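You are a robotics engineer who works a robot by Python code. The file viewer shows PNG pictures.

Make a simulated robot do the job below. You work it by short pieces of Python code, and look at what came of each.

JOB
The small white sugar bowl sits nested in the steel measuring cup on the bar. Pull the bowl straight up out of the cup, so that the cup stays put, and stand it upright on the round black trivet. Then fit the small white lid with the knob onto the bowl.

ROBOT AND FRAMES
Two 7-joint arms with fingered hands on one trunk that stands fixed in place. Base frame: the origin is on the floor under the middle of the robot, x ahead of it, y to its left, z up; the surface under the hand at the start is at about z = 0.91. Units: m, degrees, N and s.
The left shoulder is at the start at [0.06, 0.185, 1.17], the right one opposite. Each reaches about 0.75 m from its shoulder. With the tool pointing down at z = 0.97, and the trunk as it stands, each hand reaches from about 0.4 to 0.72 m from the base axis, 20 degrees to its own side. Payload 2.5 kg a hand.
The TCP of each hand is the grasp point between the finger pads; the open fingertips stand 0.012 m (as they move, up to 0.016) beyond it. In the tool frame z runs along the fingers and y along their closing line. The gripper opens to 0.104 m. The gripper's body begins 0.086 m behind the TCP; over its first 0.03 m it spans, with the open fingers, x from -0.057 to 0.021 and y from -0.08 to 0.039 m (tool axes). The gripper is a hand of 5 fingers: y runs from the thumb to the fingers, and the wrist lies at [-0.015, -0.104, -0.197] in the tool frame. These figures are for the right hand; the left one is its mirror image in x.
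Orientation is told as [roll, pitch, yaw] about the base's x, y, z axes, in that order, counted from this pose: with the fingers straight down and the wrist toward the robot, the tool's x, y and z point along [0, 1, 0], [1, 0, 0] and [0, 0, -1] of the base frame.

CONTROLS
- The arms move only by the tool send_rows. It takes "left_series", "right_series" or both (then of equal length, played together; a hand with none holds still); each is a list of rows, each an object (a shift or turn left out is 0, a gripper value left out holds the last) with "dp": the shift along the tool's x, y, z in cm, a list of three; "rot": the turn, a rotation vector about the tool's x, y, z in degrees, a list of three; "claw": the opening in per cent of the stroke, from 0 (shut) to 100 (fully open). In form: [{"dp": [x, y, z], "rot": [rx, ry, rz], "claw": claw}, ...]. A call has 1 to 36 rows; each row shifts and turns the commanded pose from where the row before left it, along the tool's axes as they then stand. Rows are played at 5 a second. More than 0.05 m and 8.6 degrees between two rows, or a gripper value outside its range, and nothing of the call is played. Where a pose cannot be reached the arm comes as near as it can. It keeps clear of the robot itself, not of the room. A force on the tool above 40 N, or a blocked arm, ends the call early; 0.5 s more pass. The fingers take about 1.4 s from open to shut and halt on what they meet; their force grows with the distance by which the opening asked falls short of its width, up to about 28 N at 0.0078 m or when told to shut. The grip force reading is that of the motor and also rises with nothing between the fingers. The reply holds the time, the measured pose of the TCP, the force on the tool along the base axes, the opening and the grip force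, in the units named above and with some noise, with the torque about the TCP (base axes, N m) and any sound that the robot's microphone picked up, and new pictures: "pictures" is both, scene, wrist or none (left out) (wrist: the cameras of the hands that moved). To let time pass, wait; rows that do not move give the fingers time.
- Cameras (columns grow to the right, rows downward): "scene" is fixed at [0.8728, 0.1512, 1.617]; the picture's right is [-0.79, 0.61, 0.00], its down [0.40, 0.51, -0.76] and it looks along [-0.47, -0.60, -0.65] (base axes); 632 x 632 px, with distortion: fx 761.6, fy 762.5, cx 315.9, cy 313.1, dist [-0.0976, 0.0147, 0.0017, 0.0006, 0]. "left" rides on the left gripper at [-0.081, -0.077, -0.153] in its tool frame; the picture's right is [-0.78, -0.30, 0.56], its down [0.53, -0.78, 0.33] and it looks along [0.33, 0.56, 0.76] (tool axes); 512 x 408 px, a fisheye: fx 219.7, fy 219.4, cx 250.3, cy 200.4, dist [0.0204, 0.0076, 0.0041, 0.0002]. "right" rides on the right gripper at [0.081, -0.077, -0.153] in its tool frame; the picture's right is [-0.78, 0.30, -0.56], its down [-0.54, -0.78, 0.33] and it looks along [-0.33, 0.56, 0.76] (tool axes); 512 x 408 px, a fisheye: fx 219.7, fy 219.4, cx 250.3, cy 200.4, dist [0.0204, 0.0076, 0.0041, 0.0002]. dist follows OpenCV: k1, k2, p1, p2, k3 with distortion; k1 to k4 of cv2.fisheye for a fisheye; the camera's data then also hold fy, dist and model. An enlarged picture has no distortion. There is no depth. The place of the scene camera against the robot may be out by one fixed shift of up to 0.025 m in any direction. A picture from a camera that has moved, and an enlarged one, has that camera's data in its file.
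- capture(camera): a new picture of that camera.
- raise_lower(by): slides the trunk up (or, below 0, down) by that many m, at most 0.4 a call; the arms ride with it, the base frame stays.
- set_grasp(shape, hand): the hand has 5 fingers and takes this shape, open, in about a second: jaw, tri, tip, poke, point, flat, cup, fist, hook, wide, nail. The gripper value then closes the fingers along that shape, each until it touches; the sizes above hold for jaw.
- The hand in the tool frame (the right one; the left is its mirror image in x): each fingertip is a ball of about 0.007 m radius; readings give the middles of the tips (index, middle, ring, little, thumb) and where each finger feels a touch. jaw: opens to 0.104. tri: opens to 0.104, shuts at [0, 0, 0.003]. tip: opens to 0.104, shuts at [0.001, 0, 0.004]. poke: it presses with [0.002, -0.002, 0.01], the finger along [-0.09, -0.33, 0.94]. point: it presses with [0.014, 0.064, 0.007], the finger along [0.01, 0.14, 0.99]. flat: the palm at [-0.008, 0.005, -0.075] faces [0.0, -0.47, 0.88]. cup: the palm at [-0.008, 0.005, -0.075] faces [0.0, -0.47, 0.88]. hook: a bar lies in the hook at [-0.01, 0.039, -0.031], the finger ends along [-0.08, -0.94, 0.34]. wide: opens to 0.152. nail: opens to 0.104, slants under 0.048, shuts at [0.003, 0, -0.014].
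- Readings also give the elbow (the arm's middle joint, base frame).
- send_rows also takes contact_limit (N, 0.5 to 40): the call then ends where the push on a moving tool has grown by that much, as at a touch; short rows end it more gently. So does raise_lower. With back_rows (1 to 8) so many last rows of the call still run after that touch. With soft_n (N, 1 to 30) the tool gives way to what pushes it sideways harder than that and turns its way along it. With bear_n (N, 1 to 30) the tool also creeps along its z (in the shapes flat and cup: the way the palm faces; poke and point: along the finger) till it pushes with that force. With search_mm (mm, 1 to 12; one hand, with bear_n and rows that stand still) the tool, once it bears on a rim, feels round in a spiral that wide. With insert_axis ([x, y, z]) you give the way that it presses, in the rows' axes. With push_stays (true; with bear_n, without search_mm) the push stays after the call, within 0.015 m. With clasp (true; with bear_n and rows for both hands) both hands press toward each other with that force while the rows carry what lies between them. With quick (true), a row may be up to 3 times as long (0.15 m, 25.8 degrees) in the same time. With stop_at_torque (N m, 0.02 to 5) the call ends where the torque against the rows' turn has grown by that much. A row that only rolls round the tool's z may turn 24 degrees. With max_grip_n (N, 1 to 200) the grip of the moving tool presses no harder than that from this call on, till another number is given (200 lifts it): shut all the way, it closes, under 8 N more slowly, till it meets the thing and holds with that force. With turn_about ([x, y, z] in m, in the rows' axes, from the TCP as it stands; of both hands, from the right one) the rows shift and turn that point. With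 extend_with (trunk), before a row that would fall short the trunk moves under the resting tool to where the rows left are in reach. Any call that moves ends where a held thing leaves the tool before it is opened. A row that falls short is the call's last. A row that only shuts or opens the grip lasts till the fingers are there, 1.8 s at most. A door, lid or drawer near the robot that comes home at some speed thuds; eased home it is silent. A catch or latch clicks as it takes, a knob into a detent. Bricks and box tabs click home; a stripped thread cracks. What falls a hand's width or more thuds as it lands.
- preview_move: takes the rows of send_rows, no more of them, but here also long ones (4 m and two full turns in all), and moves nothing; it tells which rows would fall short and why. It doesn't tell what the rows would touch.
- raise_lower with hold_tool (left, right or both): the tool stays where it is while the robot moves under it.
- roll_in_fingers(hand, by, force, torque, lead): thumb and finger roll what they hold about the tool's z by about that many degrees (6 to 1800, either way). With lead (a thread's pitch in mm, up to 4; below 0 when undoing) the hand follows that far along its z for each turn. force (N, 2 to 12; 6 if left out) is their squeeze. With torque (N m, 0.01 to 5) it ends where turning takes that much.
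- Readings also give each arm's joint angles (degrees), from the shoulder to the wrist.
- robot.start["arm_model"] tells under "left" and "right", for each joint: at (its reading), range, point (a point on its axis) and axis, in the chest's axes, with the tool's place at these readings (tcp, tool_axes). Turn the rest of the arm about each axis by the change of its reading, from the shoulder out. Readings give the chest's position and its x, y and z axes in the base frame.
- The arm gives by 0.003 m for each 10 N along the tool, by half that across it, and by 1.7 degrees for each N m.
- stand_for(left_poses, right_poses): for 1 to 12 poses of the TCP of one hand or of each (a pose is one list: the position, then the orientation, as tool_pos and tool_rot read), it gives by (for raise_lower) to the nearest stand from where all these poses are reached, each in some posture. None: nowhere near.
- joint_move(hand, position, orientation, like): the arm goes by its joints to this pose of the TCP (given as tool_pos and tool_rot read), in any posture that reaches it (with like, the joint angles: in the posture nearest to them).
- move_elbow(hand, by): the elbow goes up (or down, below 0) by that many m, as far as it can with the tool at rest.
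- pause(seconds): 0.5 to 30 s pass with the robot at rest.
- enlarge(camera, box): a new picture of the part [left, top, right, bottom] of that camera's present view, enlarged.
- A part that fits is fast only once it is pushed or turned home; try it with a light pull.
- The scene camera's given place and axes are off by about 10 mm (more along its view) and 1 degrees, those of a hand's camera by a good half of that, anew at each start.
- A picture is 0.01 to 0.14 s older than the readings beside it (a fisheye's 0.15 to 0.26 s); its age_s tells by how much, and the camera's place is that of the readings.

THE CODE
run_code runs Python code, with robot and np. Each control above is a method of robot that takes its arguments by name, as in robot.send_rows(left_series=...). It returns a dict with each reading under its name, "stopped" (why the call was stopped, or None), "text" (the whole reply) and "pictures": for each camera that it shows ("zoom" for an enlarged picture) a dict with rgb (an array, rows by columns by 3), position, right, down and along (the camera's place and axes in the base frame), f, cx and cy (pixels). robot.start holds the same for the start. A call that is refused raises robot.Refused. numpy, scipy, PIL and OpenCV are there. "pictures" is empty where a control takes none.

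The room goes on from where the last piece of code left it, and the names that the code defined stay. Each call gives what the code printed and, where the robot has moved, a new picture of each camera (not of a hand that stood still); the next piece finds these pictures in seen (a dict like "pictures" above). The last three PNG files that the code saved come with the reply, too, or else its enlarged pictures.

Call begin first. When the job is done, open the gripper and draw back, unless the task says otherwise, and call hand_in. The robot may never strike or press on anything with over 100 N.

Request:
begin()

```text
The code runs in /workdir/runs/start0.
clock: 0.0
left_tool_pos: [0.3763, -0.0756, 1.1802]
left_tool_rot: [0.0, 0.1, 0.1]
left_contact_force: [0.3, 0.1, -0.1]
left_ft_torque: [0.01, 0.0, -0.03]
left_grip_width: 0.1036
left_grip_force: 0.0
left_shape: jaw
left_fingertips: [[-0.0058, 0.058, 0.0026], [0.0109, 0.0586, 0.0036], [0.0282, 0.0598, -0.0002], [0.0426, 0.0575, -0.0191], [0.0002, -0.0592, 0.0018]]
left_joint angles: [121.5, 5.2, -75.4, 96.1, 85.8, -104.5, 89.8]
left_elbow: [0.2879, 0.1907, 1.3157]
right_tool_pos: [0.3432, -0.356, 1.2253]
right_tool_rot: [0.2, 0.0, -0.1]
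right_contact_force: [-0.3, 0.1, 0.4]
right_ft_torque: [0.01, 0.01, 0.0]
right_grip_width: 0.1037
right_grip_force: 0.1
right_shape: jaw
right_fingertips: [[0.0053, 0.0578, 0.0027], [-0.0103, 0.0588, 0.0035], [-0.0276, 0.0591, 0.0003], [-0.0427, 0.0573, -0.0186], [-0.0001, -0.0589, 0.0022]]
right_joint angles: [23.0, 112.8, 17.4, 102.9, 111.9, -87.1, 18.7]
right_elbow: [0.0379, -0.4301, 1.2794]
trunk travel left (down, up): [-0.725, 0.125]
chest position: [0.0019, -0.0022, 1.1698]
chest axes: [[1.0, 0.0002, -0.0026], [-0.0002, 1.0, 0.0022], [0.0026, -0.0022, 1.0]]
at 0 s; pictures: scene, right, left
```

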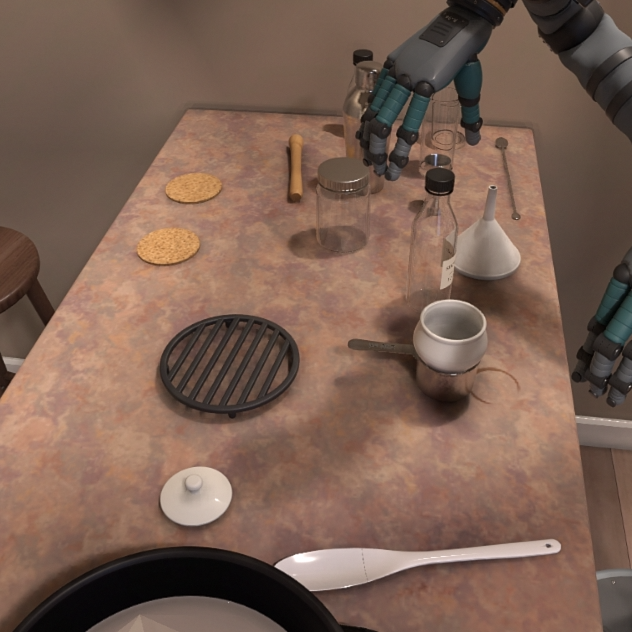

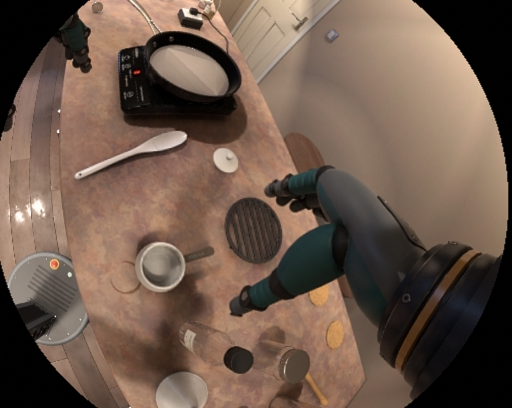

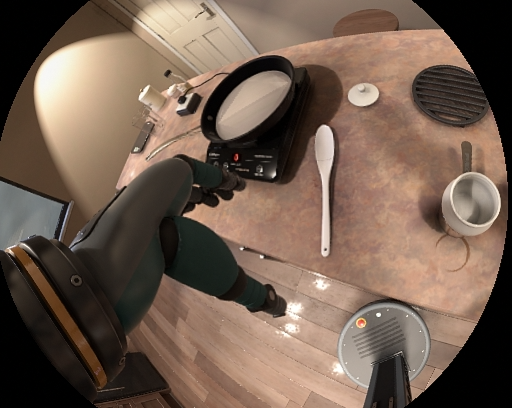

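```python
s=robot.start
for k,v in s.items():
    if k not in('pictures','text'): print(k,v)
for c,p in s['pictures'].items():
    print(c,{k:v for k,v in p.items() if k!='rgb'})
z1=robot.enlarge(camera='scene',box=[340,270,520,450])
z2=robot.enlarge(camera='scene',box=[145,445,250,550])
z3=robot.enlarge(camera='scene',box=[145,280,315,450])
print({k:v for k,v in z1['pictures']['zoom'].items() if k!='rgb'}, z1['pictures']['zoom']['rgb'].shape)
```

```text
stopped None
clock 0.0
left_tool_pos [0.3763, -0.0756, 1.1802]
left_tool_rot [0.0, 0.1, 0.1]
left_contact_force [0.3, 0.1, -0.1]
left_ft_torque [0.01, 0.0, -0.03]
left_grip_width 0.1036
left_grip_force 0.0
left_shape jaw
left_fingertips [[-0.0058, 0.058, 0.0026], [0.0109, 0.0586, 0.0036], [0.0282, 0.0598, -0.0002], [0.0426, 0.0575, -0.0191], [0.0002, -0.0592, 0.0018]]
left_joint angles [121.5, 5.2, -75.4, 96.1, 85.8, -104.5, 89.8]
left_elbow [0.2879, 0.1907, 1.3157]
right_tool_pos [0.3432, -0.356, 1.2253]
right_tool_rot [0.2, 0.0, -0.1]
right_contact_force [-0.3, 0.1, 0.4]
right_ft_torque [0.01, 0.01, 0.0]
right_grip_width 0.1037
right_grip_force 0.1
right_shape jaw
right_fingertips [[0.0053, 0.0578, 0.0027], [-0.0103, 0.0588, 0.0035], [-0.0276, 0.0591, 0.0003], [-0.0427, 0.0573, -0.0186], [-0.0001, -0.0589, 0.0022]]
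right_joint angles [23.0, 112.8, 17.4, 102.9, 111.9, -87.1, 18.7]
right_elbow [0.0379, -0.4301, 1.2794]
trunk travel left (down, up) [-0.725, 0.125]
chest position [0.0019, -0.0022, 1.1698]
chest axes [[1.0, 0.0002, -0.0026], [-0.0002, 1.0, 0.0022], [0.0026, -0.0022, 1.0]]
arm_model {'left': {'at': [121.48, 5.19, -75.43, 96.07, 85.79, -104.47, 89.81], 'range': [[-66.0, 170.0], [-23.0, 147.0], [-147.0, 147.0], [2.0, 144.0], [-164.0, 164.0], [-115.0, 115.0], [-172.0, 172.0]], 'point': [[0.0569, 0.1273, -0.0002], [0.0569, 0.1875, -0.0003], [0.1256, 0.195, 0.042], [0.2847, 0.193, 0.1459], [0.2895, 0.1138, 0.1736], [0.2641, -0.054, 0.2092], [0.2974, -0.0541, 0.1654]], 'axis': [[0.0, -1.0, 0.0022], [-0.5244, 0.0019, 0.8515], [-0.848, -0.0916, -0.5221], [0.5269, -0.2522, -0.8116], [0.1467, 0.9676, -0.2055], [-0.7963, -0.0078, -0.6049], [-0.6049, 0.0025, 0.7963]], 'slides': [False, False, False, False, False, False, False], 'tcp': [0.3693, -0.0697, 0.0125], 'tool_axes': [[-0.0021, 1.0, -0.0047], [1.0, 0.0021, 0.0039], [0.0039, -0.0047, -1.0]]}, 'right': {'at': [23.01, 112.84, 17.39, 102.91, 111.94, -87.09, 18.67], 'range': [[-66.0, 170.0], [-23.0, 147.0], [-147.0, 147.0], [2.0, 144.0], [-164.0, 164.0], [-115.0, 115.0], [-172.0, 172.0]], 'point': [[0.0569, -0.1223, 0.0004], [0.0569, -0.1825, 0.0005], [0.0446, -0.257, 0.0296], [0.0311, -0.4287, 0.11], [0.0955, -0.42, 0.1632], [0.2314, -0.3645, 0.2555], [0.2648, -0.3647, 0.2117]], 'axis': [[0.0, -1.0, 0.0022], [-0.9194, -0.0008, -0.3932], [-0.1527, -0.9208, 0.3589], [-0.6206, 0.3719, 0.6903], [0.7838, 0.3201, 0.5322], [0.2533, -0.9472, 0.1968], [0.6061, -0.0032, -0.7954]], 'slides': [False, False, False, False, False, False, False], 'tcp': [0.3369, -0.3502, 0.0588], 'tool_axes': [[0.0014, 1.0, -0.0029], [1.0, -0.0014, 0.0054], [0.0054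, -0.0029, -1.0]]}}
scene {'position': array([0.8728, 0.1512, 1.617 ]), 'right': array([-0.7908,  0.612 ,  0.    ]), 'down': array([ 0.3953,  0.5108, -0.7634]), 'along': array([-0.4672, -0.6037, -0.6459]), 'f': 761.6, 'cx': 315.9, 'cy': 313.1, 'fy': 762.5, 'dist': array([-0.0976,  0.0147,  0.0017,  0.0006,  0.    ]), 'model': 'radial', 'age_s': 0.086}
right {'position': array([ 0.2669, -0.2733,  1.3765]), 'right': array([ 0.2957, -0.7772,  0.5555]), 'down': array([-0.7767, -0.5341, -0.3337]), 'along': array([ 0.5561, -0.3328, -0.7616]), 'f': 219.7, 'cx': 250.3, 'cy': 200.4, 'fy': 219.4, 'dist': array([0.0204, 0.0076, 0.0041, 0.0002]), 'model': 'fisheye', 'age_s': 0.197}
left {'position': array([ 0.2997, -0.1561,  1.3329]), 'right': array([-0.2944, -0.7768, -0.5567]), 'down': array([-0.7782,  0.5329, -0.3321]), 'along': array([ 0.5547,  0.3355, -0.7614]), 'f': 219.7, 'cx': 250.3, 'cy': 200.4, 'fy': 219.4, 'dist': array([0.0204, 0.0076, 0.0041, 0.0002]), 'model': 'fisheye', 'age_s': 0.184}
{'position': array([0.8728, 0.1512, 1.617 ]), 'right': array([-0.7908,  0.612 ,  0.    ]), 'down': array([ 0.3953,  0.5108, -0.7634]), 'along': array([-0.4672, -0.6037, -0.6459]), 'f': 2646.7, 'cx': -83.9, 'cy': 151.8, 'age_s': 0.086} (632, 632, 3)
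at 0 s; pictures: 002_zoom.png, 003_zoom.png, 004_zoom.png
```

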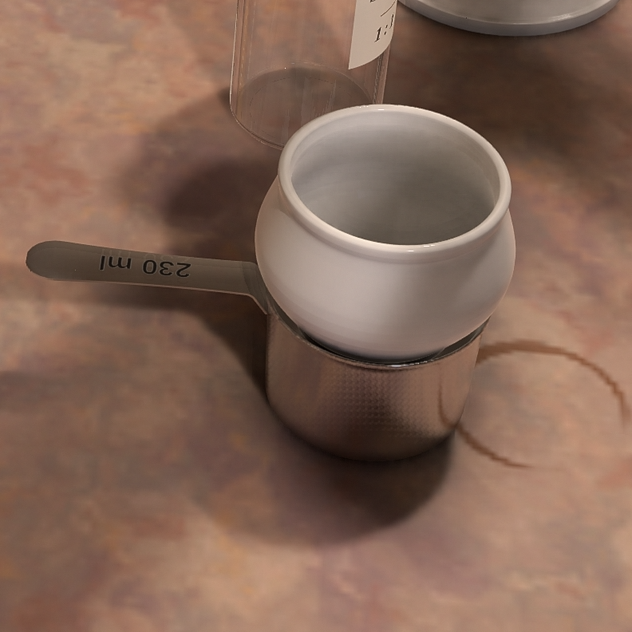

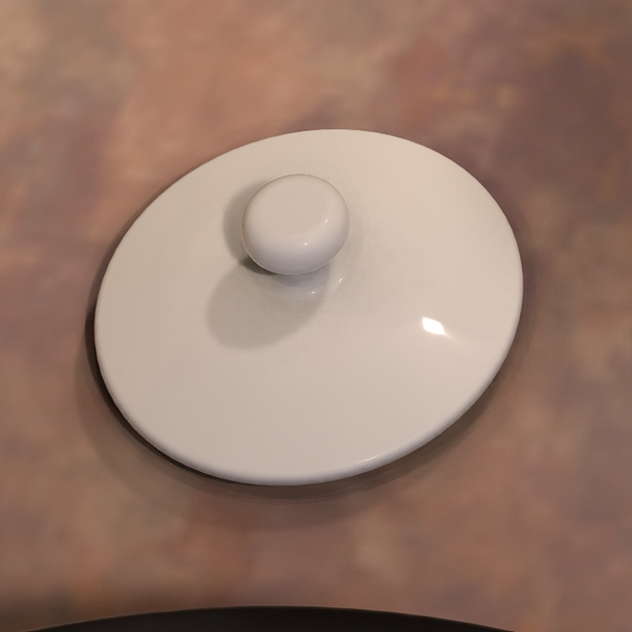

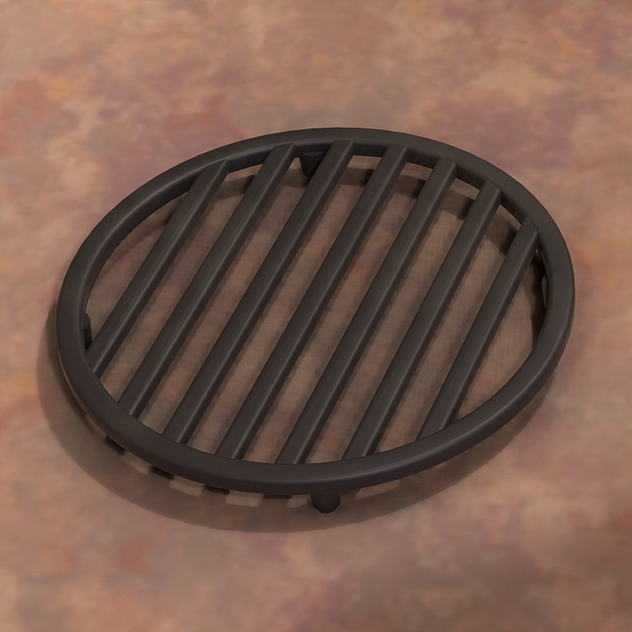

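```python
import cv2
from PIL import Image, ImageDraw
from scipy.spatial.transform import Rotation as Ro
from scipy.optimize import least_squares
def ray(p,u,v):
    fy=p.get('fy',p['f']); K=np.array([[p['f'],0,p['cx']],[0,fy,p['cy']],[0,0,1.]])
    m=p.get('model')
    pt=np.array([[[u,v]]],float)
    if m=='fisheye':
        x=(u-p['cx'])/p['f'];y=(v-p['cy'])/fy;td=np.hypot(x,y);k=p['dist'];t=td
        for i in range(20): t=td/(1+k[0]*t**2+k[1]*t**4+k[2]*t**6+k[3]*t**8)
        c=np.array([np.sin(t)*x/max(td,1e-9),np.sin(t)*y/max(td,1e-9),np.cos(t)])
    elif m=='radial':
        q=cv2.undistortPoints(pt,K,np.array(p['dist']))[0,0]; c=np.array([q[0],q[1],1])
    else: c=np.array([(u-p['cx'])/p['f'],(v-p['cy'])/fy,1])
    d=c[0]*p['right']+c[1]*p['down']+c[2]*p['along']
    return np.array(p['position']),d/np.linalg.norm(d)
def proj(p,X):
    X=np.atleast_2d(X)-p['position']
    x=X@p['right'];y=X@p['down'];z=X@p['along'];fy=p.get('fy',p['f']);m=p.get('model')
    if m=='fisheye':
        r=np.hypot(x,y);t=np.arctan2(r,z);k=p['dist'];td=t*(1+k[0]*t**2+k[1]*t**4+k[2]*t**6+k[3]*t**8)
        a=td*x/r;b=td*y/r
    else:
        a=x/z;b=y/z
        if m=='radial':
            k=p['dist'];r2=a*a+b*b;s=1+k[0]*r2+k[1]*r2**2
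            a,b=a*s+2*k[2]*a*b+k[3]*(r2+2*a*a), b*s+k[2]*(r2+2*b*b)+2*k[3]*a*b
    return np.c_[a*p['f']+p['cx'],b*fy+p['cy']]
def atz(p,u,v,z):
    o,d=ray(p,u,v); return o+d*(z-o[2])/d[2]
def tri(obs):
    A=np.zeros((3,3));b=np.zeros(3)
    for p,u,v in obs:
        o,d=ray(p,u,v);M=np.eye(3)-np.outer(d,d);A+=M;b+=M@o
    X=np.linalg.solve(A,b)
    return X,[ (proj(p,X)[0]-[u,v]).round(1) for p,u,v in obs]
np.set_printoptions(precision=4,suppress=True)
P=robot.start['pictures'];S,Rr,L=P['scene'],P['right'],P['left']
print('bowl rim',tri([(S,453.5,320),(Rr,160,266),(L,475,201)]))
print('bowl rim LR',tri([(Rr,160,266),(L,475,201)]))
print('lid knob',tri([(S,193.5,482),(Rr,229,158),(L,363,91)]))
print('trivet',tri([(S,230,362),(Rr,253,230),(L,451,94)]))
print('handle end',tri([(S,349,344),(Rr,213,251),(L,466,141)]))
print('spoon hole',tri([(S,549,546),(Rr,80,176),(L,325,251)]))
print('bottle cap',tri([(S,439,174),(Rr,239,361)]))
for n,(u,v) in dict(ring=(494,385),funnel=(487,260),bottle=(430,297),jar=(342,243),cup=(446,388),edge1=(590,560),edge2=(560,300),pan=(200,548)).items(): print(n,atz(S,u,v,.91))
z4=robot.enlarge(camera='right',box=[100,200,240,340])
z5=robot.enlarge(camera='left',box=[400,130,512,270])
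```

```text
bowl rim (array([ 0.3173, -0.3151,  1.0176]), [array([-11.6,  -7.1]), array([-6.2, -0.3]), array([-2.5,  4.2])])
bowl rim LR (array([ 0.321 , -0.3245,  1.014 ]), [array([-0.5,  0.6]), array([-0.3, -0.9])])
lid knob (array([ 0.6643, -0.3548,  0.9337]), [array([-7.3, -6.6]), array([-2.8, -0.9]), array([0.4, 1.6])])
trivet (array([ 0.5209, -0.5008,  0.9275]), [array([-5.6, -7.8]), array([-1.7, -0.7]), array([-1.2,  3.5])])
handle end (array([ 0.4052, -0.4046,  0.967 ]), [array([-9.9, -9.4]), array([-4.5, -1.6]), array([-1. ,  4.9])])
spoon hole (array([ 0.4047, -0.0731,  0.8979]), [array([-19.6,  -3.9]), array([-6.4, -0.8]), array([-1.6,  2.6])])
bottle cap (array([ 0.232 , -0.4314,  1.1344]), [array([-5. , -4.4]), array([-7.1,  0.1])])
ring [ 0.2667 -0.2538  0.91  ]
funnel [ 0.069  -0.4471  0.91  ]
bottle [ 0.2056 -0.4356  0.91  ]
jar [ 0.2209 -0.6223  0.91  ]
cup [ 0.32   -0.2886  0.91  ]
edge1 [ 0.379 -0.014  0.91 ]
edge2 [ 0.0568 -0.3122  0.91  ]
pan [ 0.6947 -0.2801  0.91  ]
at 0 s; pictures: 005_zoom.png, 006_zoom.png
```

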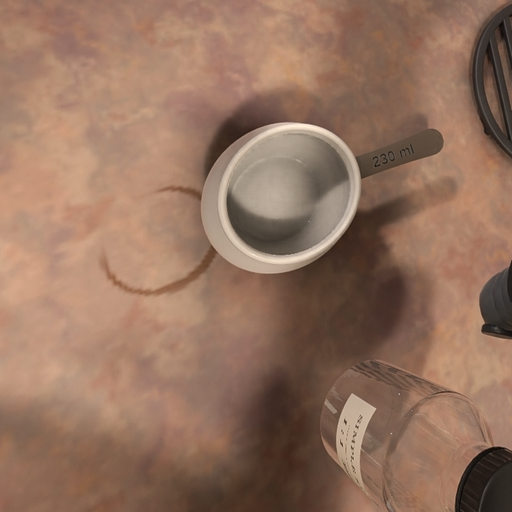

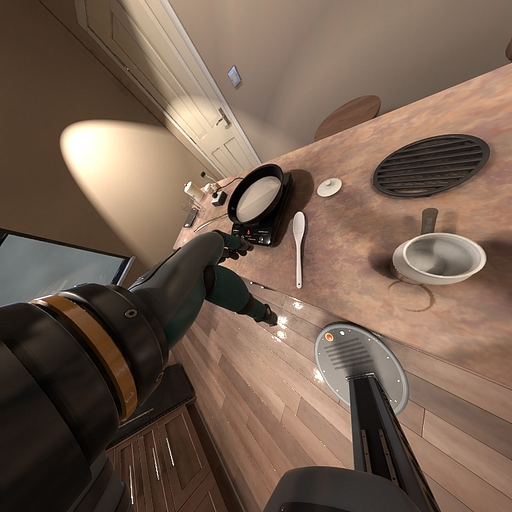

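```python
R0=np.array([[0,1,0],[1,0,0],[0,0,-1.]]).T
def Rof(rpy): return Ro.from_euler('xyz',rpy,degrees=True).as_matrix()@R0
def rpyof(R): return Ro.from_matrix(R@R0.T).as_euler('xyz',degrees=True)
st=dict(robot.start)
def upd(r):
    for k,v in r.items():
        if k not in('pictures',): st[k]=v
    return r
def pose(h): return np.array(st[h+'_tool_pos']),Rof(st[h+'_tool_rot'])
def mkrows(p0,Ra,p1,Rb,step=0.02,astep=6,n=None,claw=None):
    rv=Ro.from_matrix(Ra.T@Rb).as_rotvec();d=np.array(p1)-p0
    if n is None: n=max(1,int(np.ceil(max(np.linalg.norm(d)/step,np.degrees(np.linalg.norm(rv))/astep))))
    rows=[];R=Ra.copy()
    for i in range(n):
        row={'dp':(R.T@d/n*100).tolist(),'rot':np.degrees(rv/n).tolist()}
        if claw is not None: row['claw']=claw
        rows.append(row);R=R@Ro.from_rotvec(rv/n).as_matrix()
    return rows
def show(h):
    print(h,'pos',st[h+'_tool_pos'],'rot',st[h+'_tool_rot'],'F',st[h+'_contact_force'],'T',st[h+'_ft_torque'],'w',st[h+'_grip_width'],'gf',st[h+'_grip_force'],'elbow',st[h+'_elbow'],'q',st[h+'_joint angles'],'stopped',st.get('stopped'))
def go(h,p1,Rb=None,step=0.02,astep=6,claw=None,n=None,**kw):
    p0,Ra=pose(h)
    if Rb is None: Rb=Ra
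    rows=mkrows(p0,Ra,p1,Rb,step,astep,n=n,claw=claw)
    for i in range(0,len(rows),36):
        r=upd(robot.send_rows(**{h+'_series':rows[i:i+36]},**kw))
        if r['stopped']: break
    show(h);return r
def prev(h,wps):
    p0,Ra=pose(h);rows=[]
    for p1,Rb in wps:
        rows+=mkrows(p0,Ra,p1,Rb,n=1);p0,Ra=np.array(p1),Rb
    r=robot.preview_move(**{h+'_series':rows});print(r['text']);return r
def Rside(az,th):
    a,t=np.radians([az,th]);z=np.array([np.cos(a)*np.cos(t),np.sin(a)*np.cos(t),-np.sin(t)]);y=np.array([-np.sin(a),np.cos(a),0]);return np.c_[np.cross(y,z),y,z]
r=prev('right',[([.32,-.325,1.15],Rof([0,0,0])),([.32,-.325,.99],Rof([0,0,0]))]);print(r.keys())
for az in(-60,-80,-100,-120):
    R=Rside(az,25);c=np.array([.32,-.32,.95]);print(az,rpyof(R))
    prev('left',[(c-0.15*R[:,2]+[0,0,.08],R),(c-.1*R[:,2],R),(c,R)])
```

```text
every row is in reach
right fingertips at the last pose, as now bent (base frame): [[0.377, -0.318, 0.988], [0.378, -0.335, 0.987], [0.378, -0.352, 0.991], [0.376, -0.367, 1.01], [0.26, -0.324, 0.989]]
dict_keys(['stopped', 'text', 'every row is in reach', 'right fingertips at the last pose, as now bent (base frame)', 'pictures'])
-60 [-65.   0.  30.]
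left hand would fall short: row 1, 2, 3 (row 1: the arm would meet the robot's body; short by 0.08 m and 29.0 degrees; no clear posture reaches the last pose from here; it does with the tool turned by [-6.0, 11.0, -27.0] degrees about the base axes; with extend_with the robot looks for a place from which the rows are in reach)
left fingertips at the last pose, as now bent (base frame): [[0.371, -0.294, 0.955], [0.369, -0.288, 0.939], [0.364, -0.278, 0.925], [0.35, -0.259, 0.92], [0.268, -0.349, 0.95]]
-80 [-65.   0.  10.]
every row is in reach
left fingertips at the last pose, as now bent (base frame): [[0.376, -0.313, 0.955], [0.376, -0.307, 0.939], [0.375, -0.296, 0.925], [0.368, -0.274, 0.92], [0.261, -0.33, 0.95]]
-100 [-65.   0. -10.]
every row is in reach
left fingertips at the last pose, as now bent (base frame): [[0.375, -0.333, 0.955], [0.377, -0.328, 0.939], [0.38, -0.317, 0.925], [0.381, -0.293, 0.92], [0.26, -0.31, 0.95]]
-120 [-65.   0. -30.]
every row is in reach
left fingertips at the last pose, as now bent (base frame): [[0.366, -0.352, 0.955], [0.37, -0.347, 0.939], [0.376, -0.338, 0.925], [0.385, -0.316, 0.92], [0.266, -0.29, 0.95]]
at 0 s; pictures: scene
```

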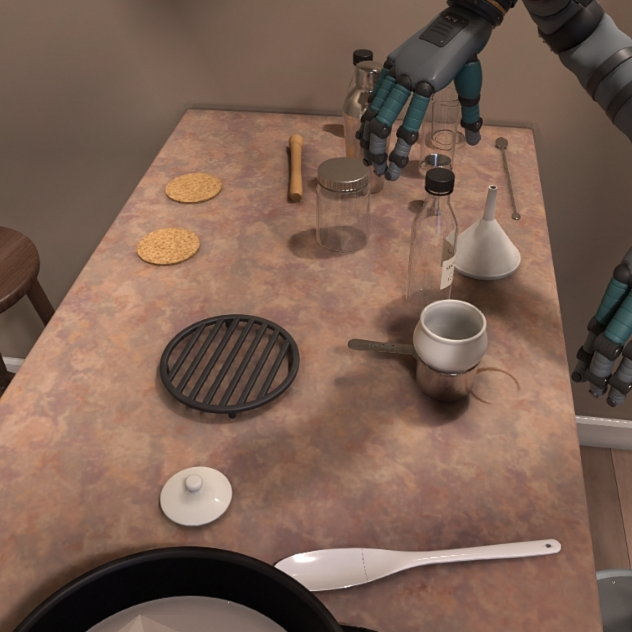

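```python
views=[]
def snap(h):
    robot.pause(seconds=0.5); r=upd(robot.pause(seconds=0.5))
    c=robot.capture(camera=h); p=c['pictures'][h]; p=dict(p); p['hand']=h; p['pose']=pose(h); p['tips']=np.array(st[h+'_fingertips']); views.append(p); return p
def save(p,name,sc=2): Image.fromarray(p['rgb']).resize((p['rgb'].shape[1]*sc,p['rgb'].shape[0]*sc),Image.LANCZOS).save(name)
snap('right');snap('left')
wps=[([.42,-.42,1.22],Rof([0,0,0])),([.52,-.50,1.2],Rof([0,0,-20])),([.60,-.40,1.15],Rof([0,0,-20])),([.62,-.36,1.08],Rof([0,0,0]))]
prev('right',wps)
for p,R in wps[:3]:
    go('right',p,R); snap('right')
for i in (2,3,4): save(views[i],f'v{i}.png')
```

```text
every row is in reach
right fingertips at the last pose, as now bent (base frame): [[0.677, -0.353, 1.078], [0.678, -0.37, 1.077], [0.678, -0.387, 1.081], [0.676, -0.402, 1.1], [0.56, -0.359, 1.079]]
right pos [0.4185, -0.4189, 1.2194] rot [0.1, -0.1, -0.1] F [-0.5, -0.5, 0.0] T [-0.01, 0.01, -0.02] w 0.1037 gf 0.0 elbow [0.0806, -0.4198, 1.3078] q [-1.1, 118.9, 22.8, 79.3, 116.0, -76.7, 1.2] stopped None
right pos [0.5202, -0.5001, 1.2017] rot [-0.1, -0.2, -19.7] F [0.3, -0.6, -0.8] T [0.02, 0.01, -0.06] w 0.1037 gf 0.0 elbow [0.1916, -0.3699, 1.3177] q [-37.6, 134.6, 30.1, 37.3, 125.0, -69.7, -2.1] stopped None
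right pos [0.6004, -0.4004, 1.1495] rot [0.0, 0.0, -20.2] F [-0.3, -0.5, 0.1] T [0.01, -0.01, 0.02] w 0.1037 gf 0.0 elbow [0.2462, -0.325, 1.3062] q [-49.2, 145.8, 32.2, 41.2, 125.3, -60.2, 14.4] stopped None
at 12 s; pictures: scene, right, v2.png, v3.png, v4.png
```

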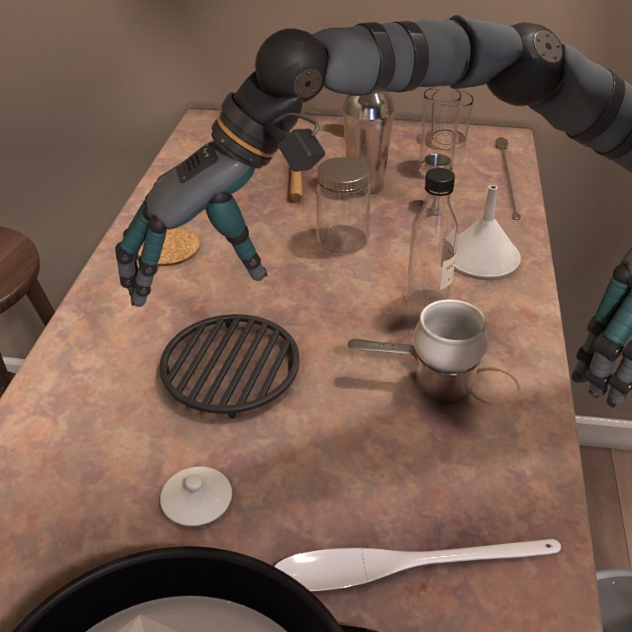

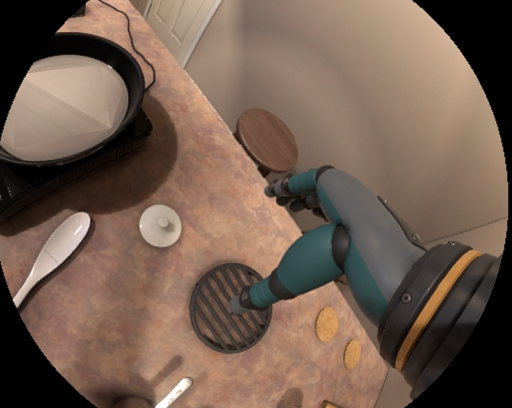

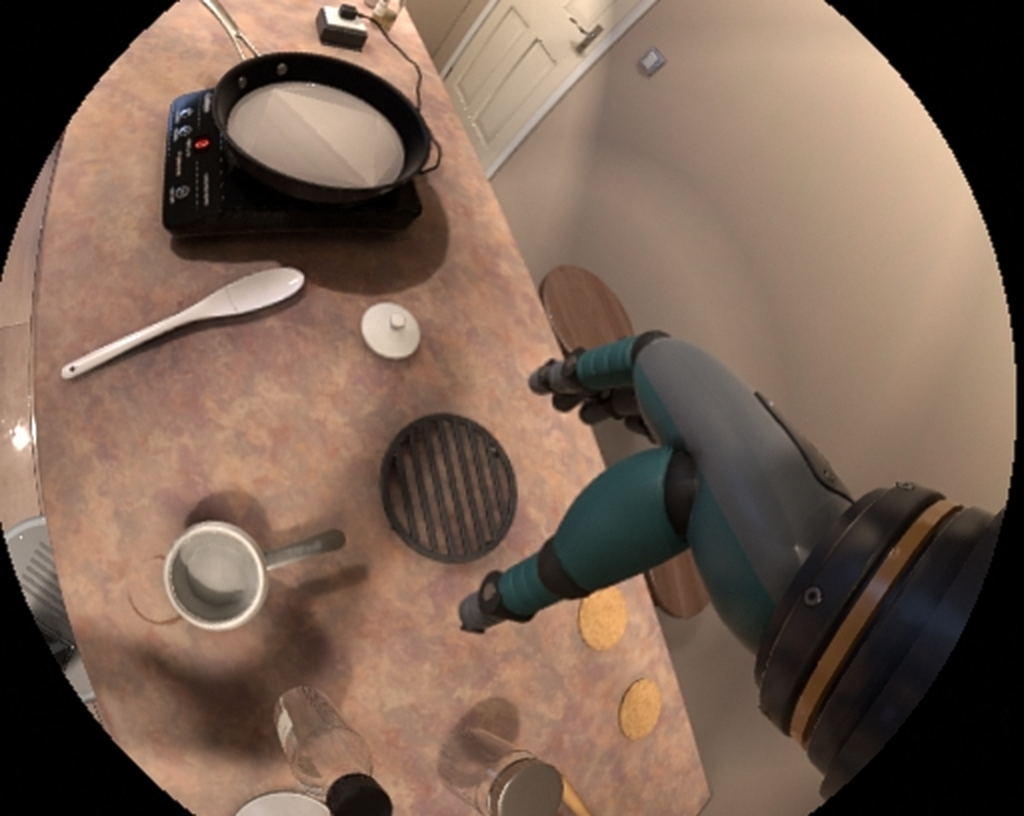

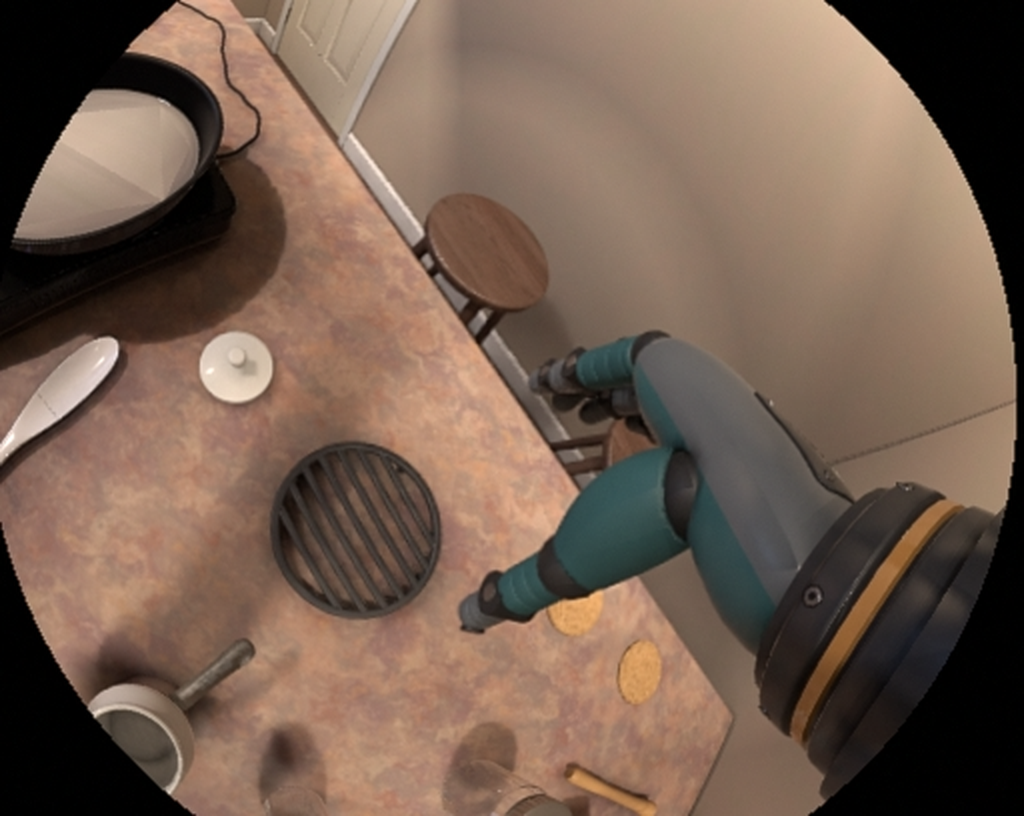

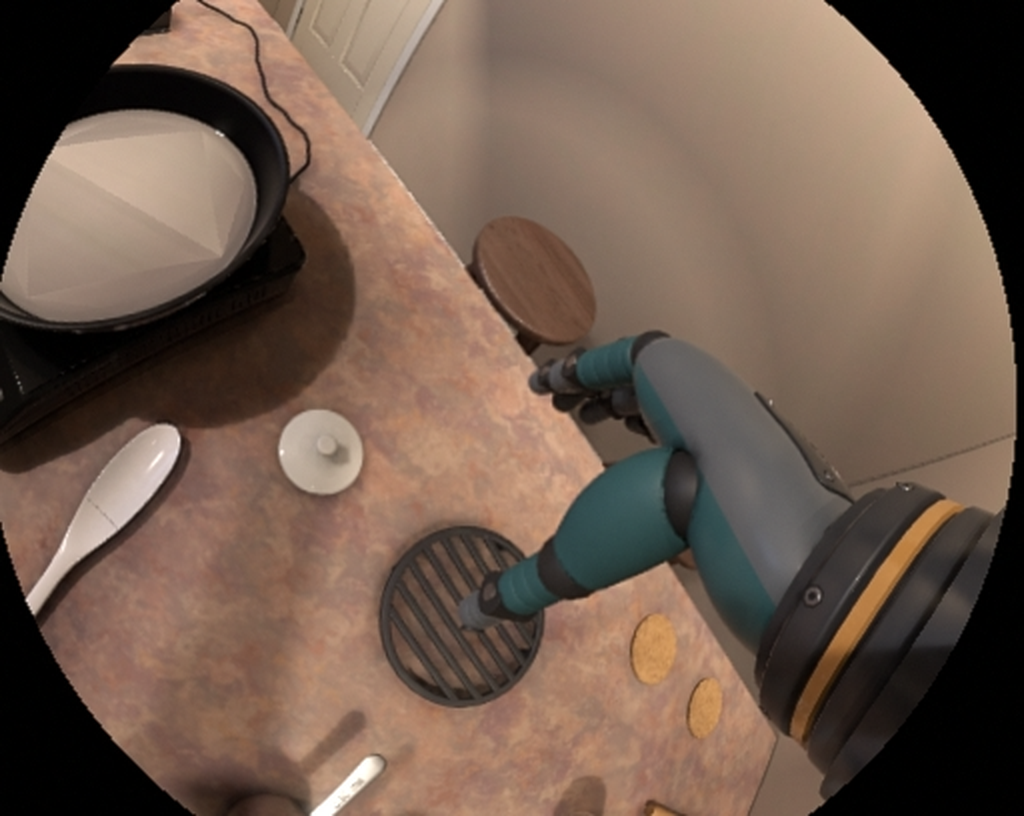

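```python
wps=[([.62,-.38,1.08],Rof([0,0,-20])),([.54,-.42,1.08],Rof([0,0,-50])),([.50,-.40,1.13],Rof([0,0,20])),([.42,-.36,1.17],Rof([0,0,-10]))]
prev('right',wps)
scs=[]
for p,R in wps:
    go('right',p,R); v=snap('right'); sc=dict(robot.capture(camera='scene')['pictures']['scene']); sc['pose']=v['pose']; sc['tips']=v['tips']; scs.append(sc)
for i in (5,6,8): save(views[i],f'v{i}.png')
```

```text
every row is in reach
right fingertips at the last pose, as now bent (base frame): [[0.479, -0.363, 1.167], [0.477, -0.38, 1.166], [0.474, -0.397, 1.17], [0.469, -0.411, 1.189], [0.363, -0.349, 1.168]]
right pos [0.6205, -0.38, 1.0788] rot [-0.1, 0.1, -20.2] F [-0.6, 0.2, 0.3] T [0.01, 0.02, 0.0] w 0.1037 gf 0.1 elbow [0.2572, -0.327, 1.287] q [-55.1, 146.1, 30.8, 48.2, 122.4, -49.8, 22.4] stopped None
right pos [0.5408, -0.4186, 1.082] rot [-0.1, 0.0, -49.9] F [0.0, 0.6, -0.8] T [0.02, -0.05, -0.01] w 0.1037 gf 0.0 elbow [0.204, -0.3689, 1.3086] q [-40.7, 135.7, 28.6, 74.5, 92.8, -63.7, 69.3] stopped None
right pos [0.5011, -0.4013, 1.1295] rot [0.2, -0.1, 20.2] F [0.4, 0.5, 0.2] T [0.0, 0.01, -0.03] w 0.1037 gf 0.1 elbow [0.1531, -0.421, 1.2654] q [-38.8, 117.1, 47.3, 66.7, 122.0, -68.3, -24.0] stopped None
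right pos [0.4185, -0.3608, 1.17] rot [-0.1, -0.3, -10.2] F [-0.6, -0.7, -0.7] T [-0.03, -0.02, 0.0] w 0.1037 gf 0.2 elbow [0.0918, -0.4369, 1.2636] q [-9.0, 108.3, 38.5, 102.8, 94.7, -81.3, 33.2] stopped None
at 24 s; pictures: scene, right, v5.png, v6.png, v8.png
```

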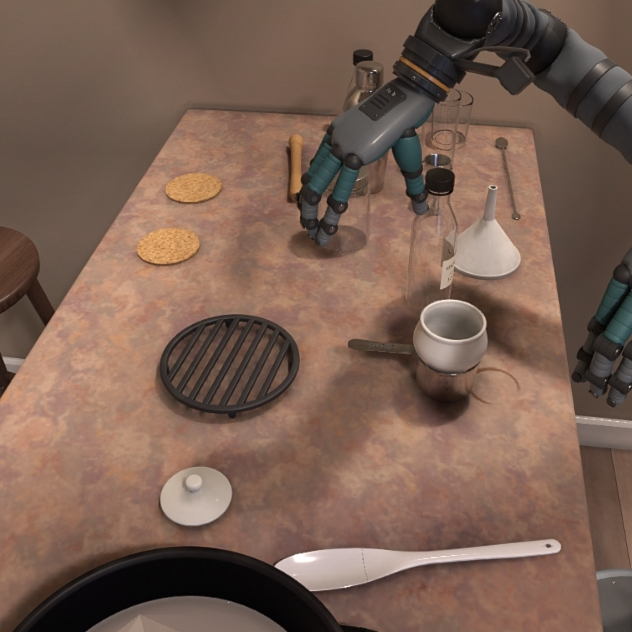

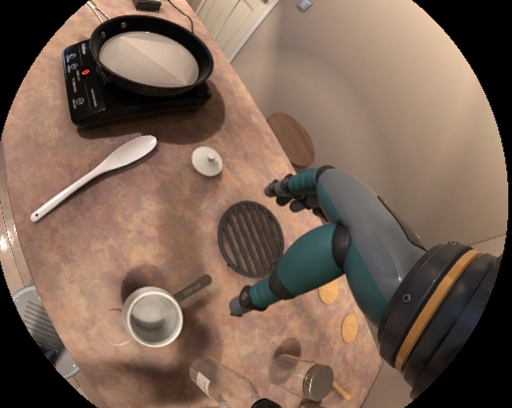

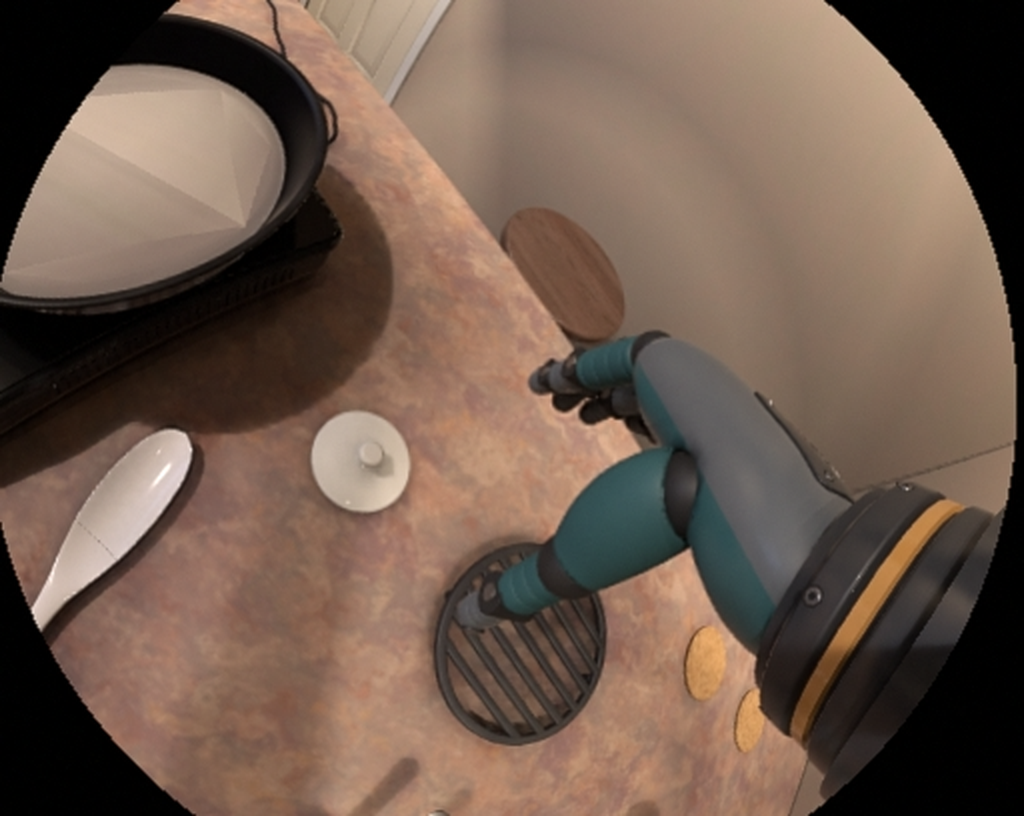

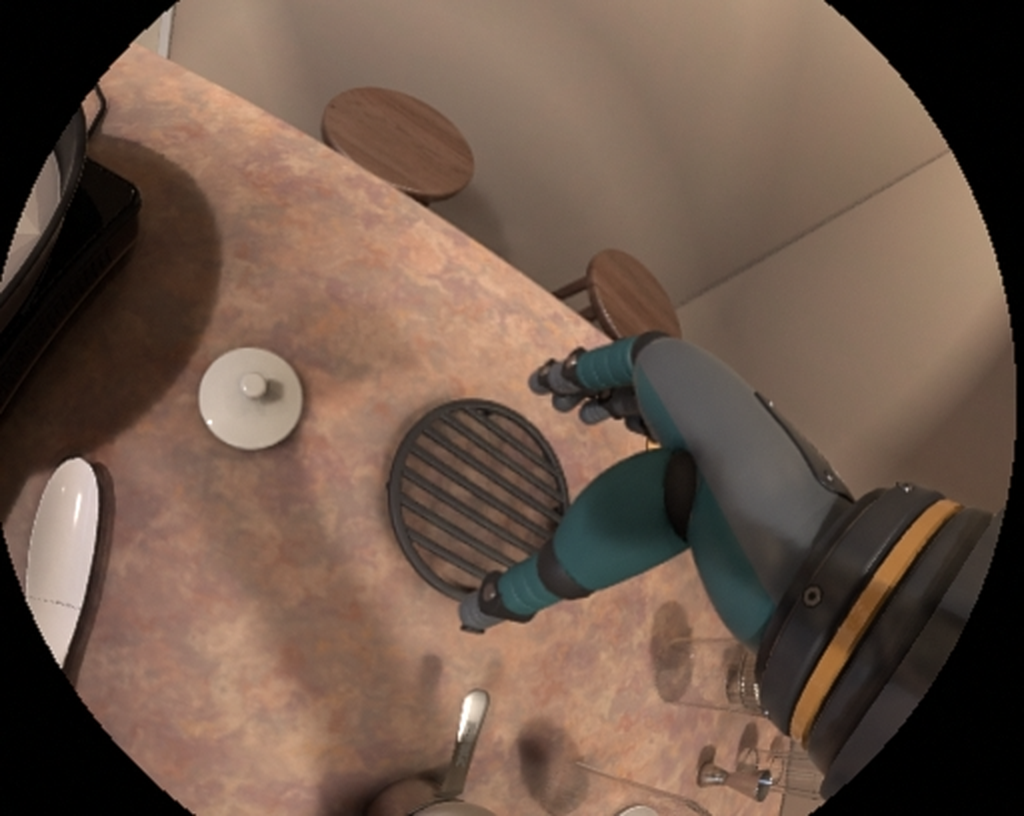

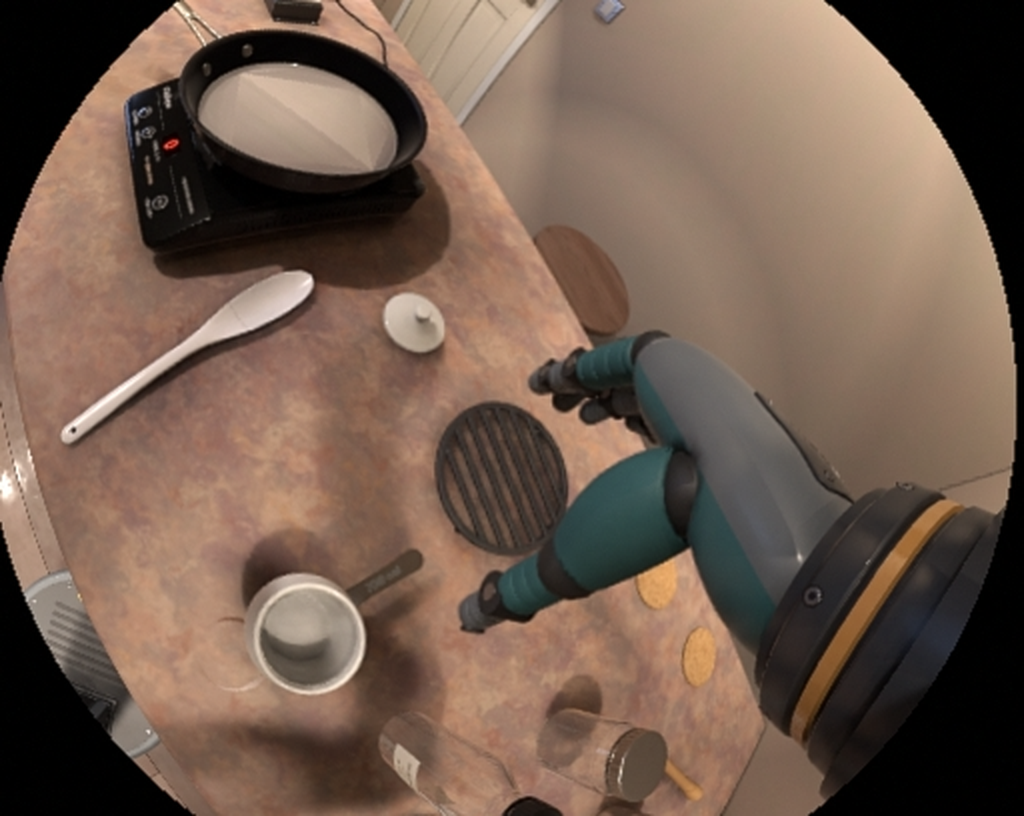

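```python
X0,X1,Y0,Y1=0.15,0.85,-0.75,-0.05;res=0.001
gx,gy=np.meshgrid(np.arange(X0,X1,res),np.arange(Y0,Y1,res))
def rect(p,z=.91):
    uv=proj(p,np.c_[gx.ravel(),gy.ravel(),np.full(gx.size,z)]).astype(np.float32)
    return cv2.remap(p['rgb'],uv[:,0].reshape(gx.shape),uv[:,1].reshape(gx.shape),cv2.INTER_CUBIC)
def feat(im):
    f=np.log(im.astype(np.float32)+8)
    g=cv2.GaussianBlur(f,(0,0),1.5)-cv2.GaussianBlur(f,(0,0),8)
    return np.dstack([g.mean(2),2*(g[...,1]-g[...,2]),2*(g[...,0]-g[...,1])]).astype(np.float32)
def tmask(im):
    f=cv2.GaussianBlur(im,(0,0),1).astype(float)+1
    m=(f[...,0]/f[...,2]>1.25)&(f[...,0]>60)&(f[...,0]/f[...,1]>1.15)
    return cv2.erode(m.astype(np.uint8),np.ones((13,13)))
def corr(p,th):
    q=dict(p);C=np.c_[p['right'],p['down'],p['along']]
    U,_,Vt=np.linalg.svd(C);C=U@Vt
    q['position']=p['position']+C@th[:3];C=C@Ro.from_rotvec(th[3:6]).as_matrix()
    q['right'],q['down'],q['along']=C.T;return q
def match(a,b,z,sr=30,hw=22):
    ia,ib=rect(a,z),rect(b,z);fa,fb=feat(ia),feat(ib);ma,mb=tmask(ia),tmask(ib);out=[]
    for r in range(hw+sr,gx.shape[0]-hw-sr,25):
        for c in range(hw+sr,gx.shape[1]-hw-sr,25):
            if ma[r-hw:r+hw+1,c-hw:c+hw+1].mean()<.98: continue
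            m=cv2.matchTemplate(fb[r-hw-sr:r+hw+sr+1,c-hw-sr:c+hw+sr+1],fa[r-hw:r+hw+1,c-hw:c+hw+1],cv2.TM_CCOEFF_NORMED)
            _,mx,_,(j,i)=cv2.minMaxLoc(m)
            if mx<.6 or min(i,j)<1 or max(i,j)>2*sr-1: continue
            di=.5*(m[i-1,j]-m[i+1,j])/(m[i-1,j]-2*mx+m[i+1,j]);dj=.5*(m[i,j-1]-m[i,j+1])/(m[i,j-1]-2*mx+m[i,j+1])
            r2,c2=r+i-sr,c+j-sr
            if mb[r2-hw:r2+hw+1,c2-hw:c2+hw+1].mean()<.95: continue
            A=[X0+c*res,Y0+r*res,z];B=[X0+(c2+dj)*res,Y0+(r2+di)*res,z]
            out.append((*proj(a,A)[0],*proj(b,B)[0]))
    return np.array(out)
def camdirs(p,uv):
    q=dict(p);q['right'],q['down'],q['along']=np.eye(3);q['position']=np.zeros(3)
    return np.array([ray(q,u,v)[1] for u,v in uv])
Sref=dict(S);Sref['rgb']=np.median(np.stack([S['rgb']]+[s['rgb'] for s in scs]),0).astype(np.uint8)
def calib(vs,x0,sr):
    Ms=[]
    for v in vs:
        k=6 if v['hand']=='right' else 12
        m=match(corr(Sref,x0[:6]),corr(v,x0[k:k+6]),x0[18],sr)
        Ms.append((v,k,camdirs(Sref,m[:,:2]),camdirs(v,m[:,2:])) if len(m)>3 else None)
    print([0 if m is None else len(m[2]) for m in Ms]);Ms=[m for m in Ms if m]
    def hit(q,d,z):
        D=d@np.array([q['right'],q['down'],q['along']]);return q['position']+D*((z-q['position'][2])/D[:,2])[:,None]
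    def f(x,det=False):
        r=[];Sc=corr(Sref,x[:6]);pr=[]
        for i,(v,k,da,db) in enumerate(Ms):
            e=x[19+6*i:25+6*i];q=corr(v,x[k:k+6]+e)
            h=q['position'][2]-x[18]
            r.append(((hit(Sc,da,x[18])-hit(q,db,x[18]))[:,:2]).ravel()/.001)
            pr+=list(e[:3]/.0005)+list(e[3:]/.002)
        if det: return [np.median(np.abs(a)).round(2) for a in r]
        pr+=list(x[:3]/.02)+list(x[3:6]/.017)+list(x[6:9]/.005)+list(x[9:12]/.01)+list(x[12:15]/.005)+list(x[15:18]/.01)+[(x[18]-.91)/.01]
        r=np.concatenate(r);r=np.sign(r)*np.sqrt(np.log1p(r*r))
        return np.r_[r,pr]
    o=least_squares(f,np.r_[x0[:19],np.zeros(6*len(Ms))],x_scale=.001)
    sd=np.sqrt(np.diag(np.linalg.inv(o.jac.T@o.jac)))
    print('scene',o.x[:6],'\nright',o.x[6:12],'\nleft',o.x[12:18],'\nz',o.x[18],f(o.x,True),'\nsd',sd[:19]);return o.x[:19]
xc=np.zeros(19);xc[18]=.91
xc=calib(views,xc,35);xc=calib(views,xc,8)
Image.fromarray(np.hstack([rect(corr(Sref,xc[:6]),xc[18]),rect(corr(views[8],xc[6:12]),xc[18])])).save('rect.png')
```

```text
[112, 167, 173, 198, 166, 123, 181, 161, 133]
scene [ 0.0084  0.0025  0.0332  0.0084 -0.0219 -0.007 ] 
right [-0.0066 -0.0031 -0.0088 -0.0031 -0.0095 -0.0013] 
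left [-0.0004  0.0009  0.0042 -0.0082 -0.0019  0.0141] 
z 0.9120742033239229 [np.float64(0.17), np.float64(0.15), np.float64(0.16), np.float64(0.15), np.float64(0.13), np.float64(0.13), np.float64(0.18), np.float64(0.16), np.float64(0.17)] 
sd [0.002  0.0026 0.0028 0.0004 0.002  0.0017 0.002  0.0014 0.0026 0.0016
 0.0012 0.0021 0.0022 0.0016 0.0027 0.0026 0.0025 0.0028 0.0034]
[138, 169, 211, 203, 164, 125, 186, 160, 176]
scene [ 0.0085  0.0022  0.0338  0.0082 -0.0223 -0.0074] 
right [-0.0064 -0.0029 -0.0086 -0.0029 -0.0096 -0.0017] 
left [-0.      0.0006  0.004  -0.0088 -0.0019  0.0139] 
z 0.9121724887202862 [np.float64(0.16), np.float64(0.15), np.float64(0.15), np.float64(0.14), np.float64(0.13), np.float64(0.12), np.float64(0.19), np.float64(0.15), np.float64(0.15)] 
sd [0.002  0.0026 0.0027 0.0004 0.002  0.0016 0.002  0.0014 0.0026 0.0016
 0.0011 0.002  0.0022 0.0016 0.0027 0.0025 0.0024 0.0027 0.0034]
at 24 s; pictures: rect.png
```

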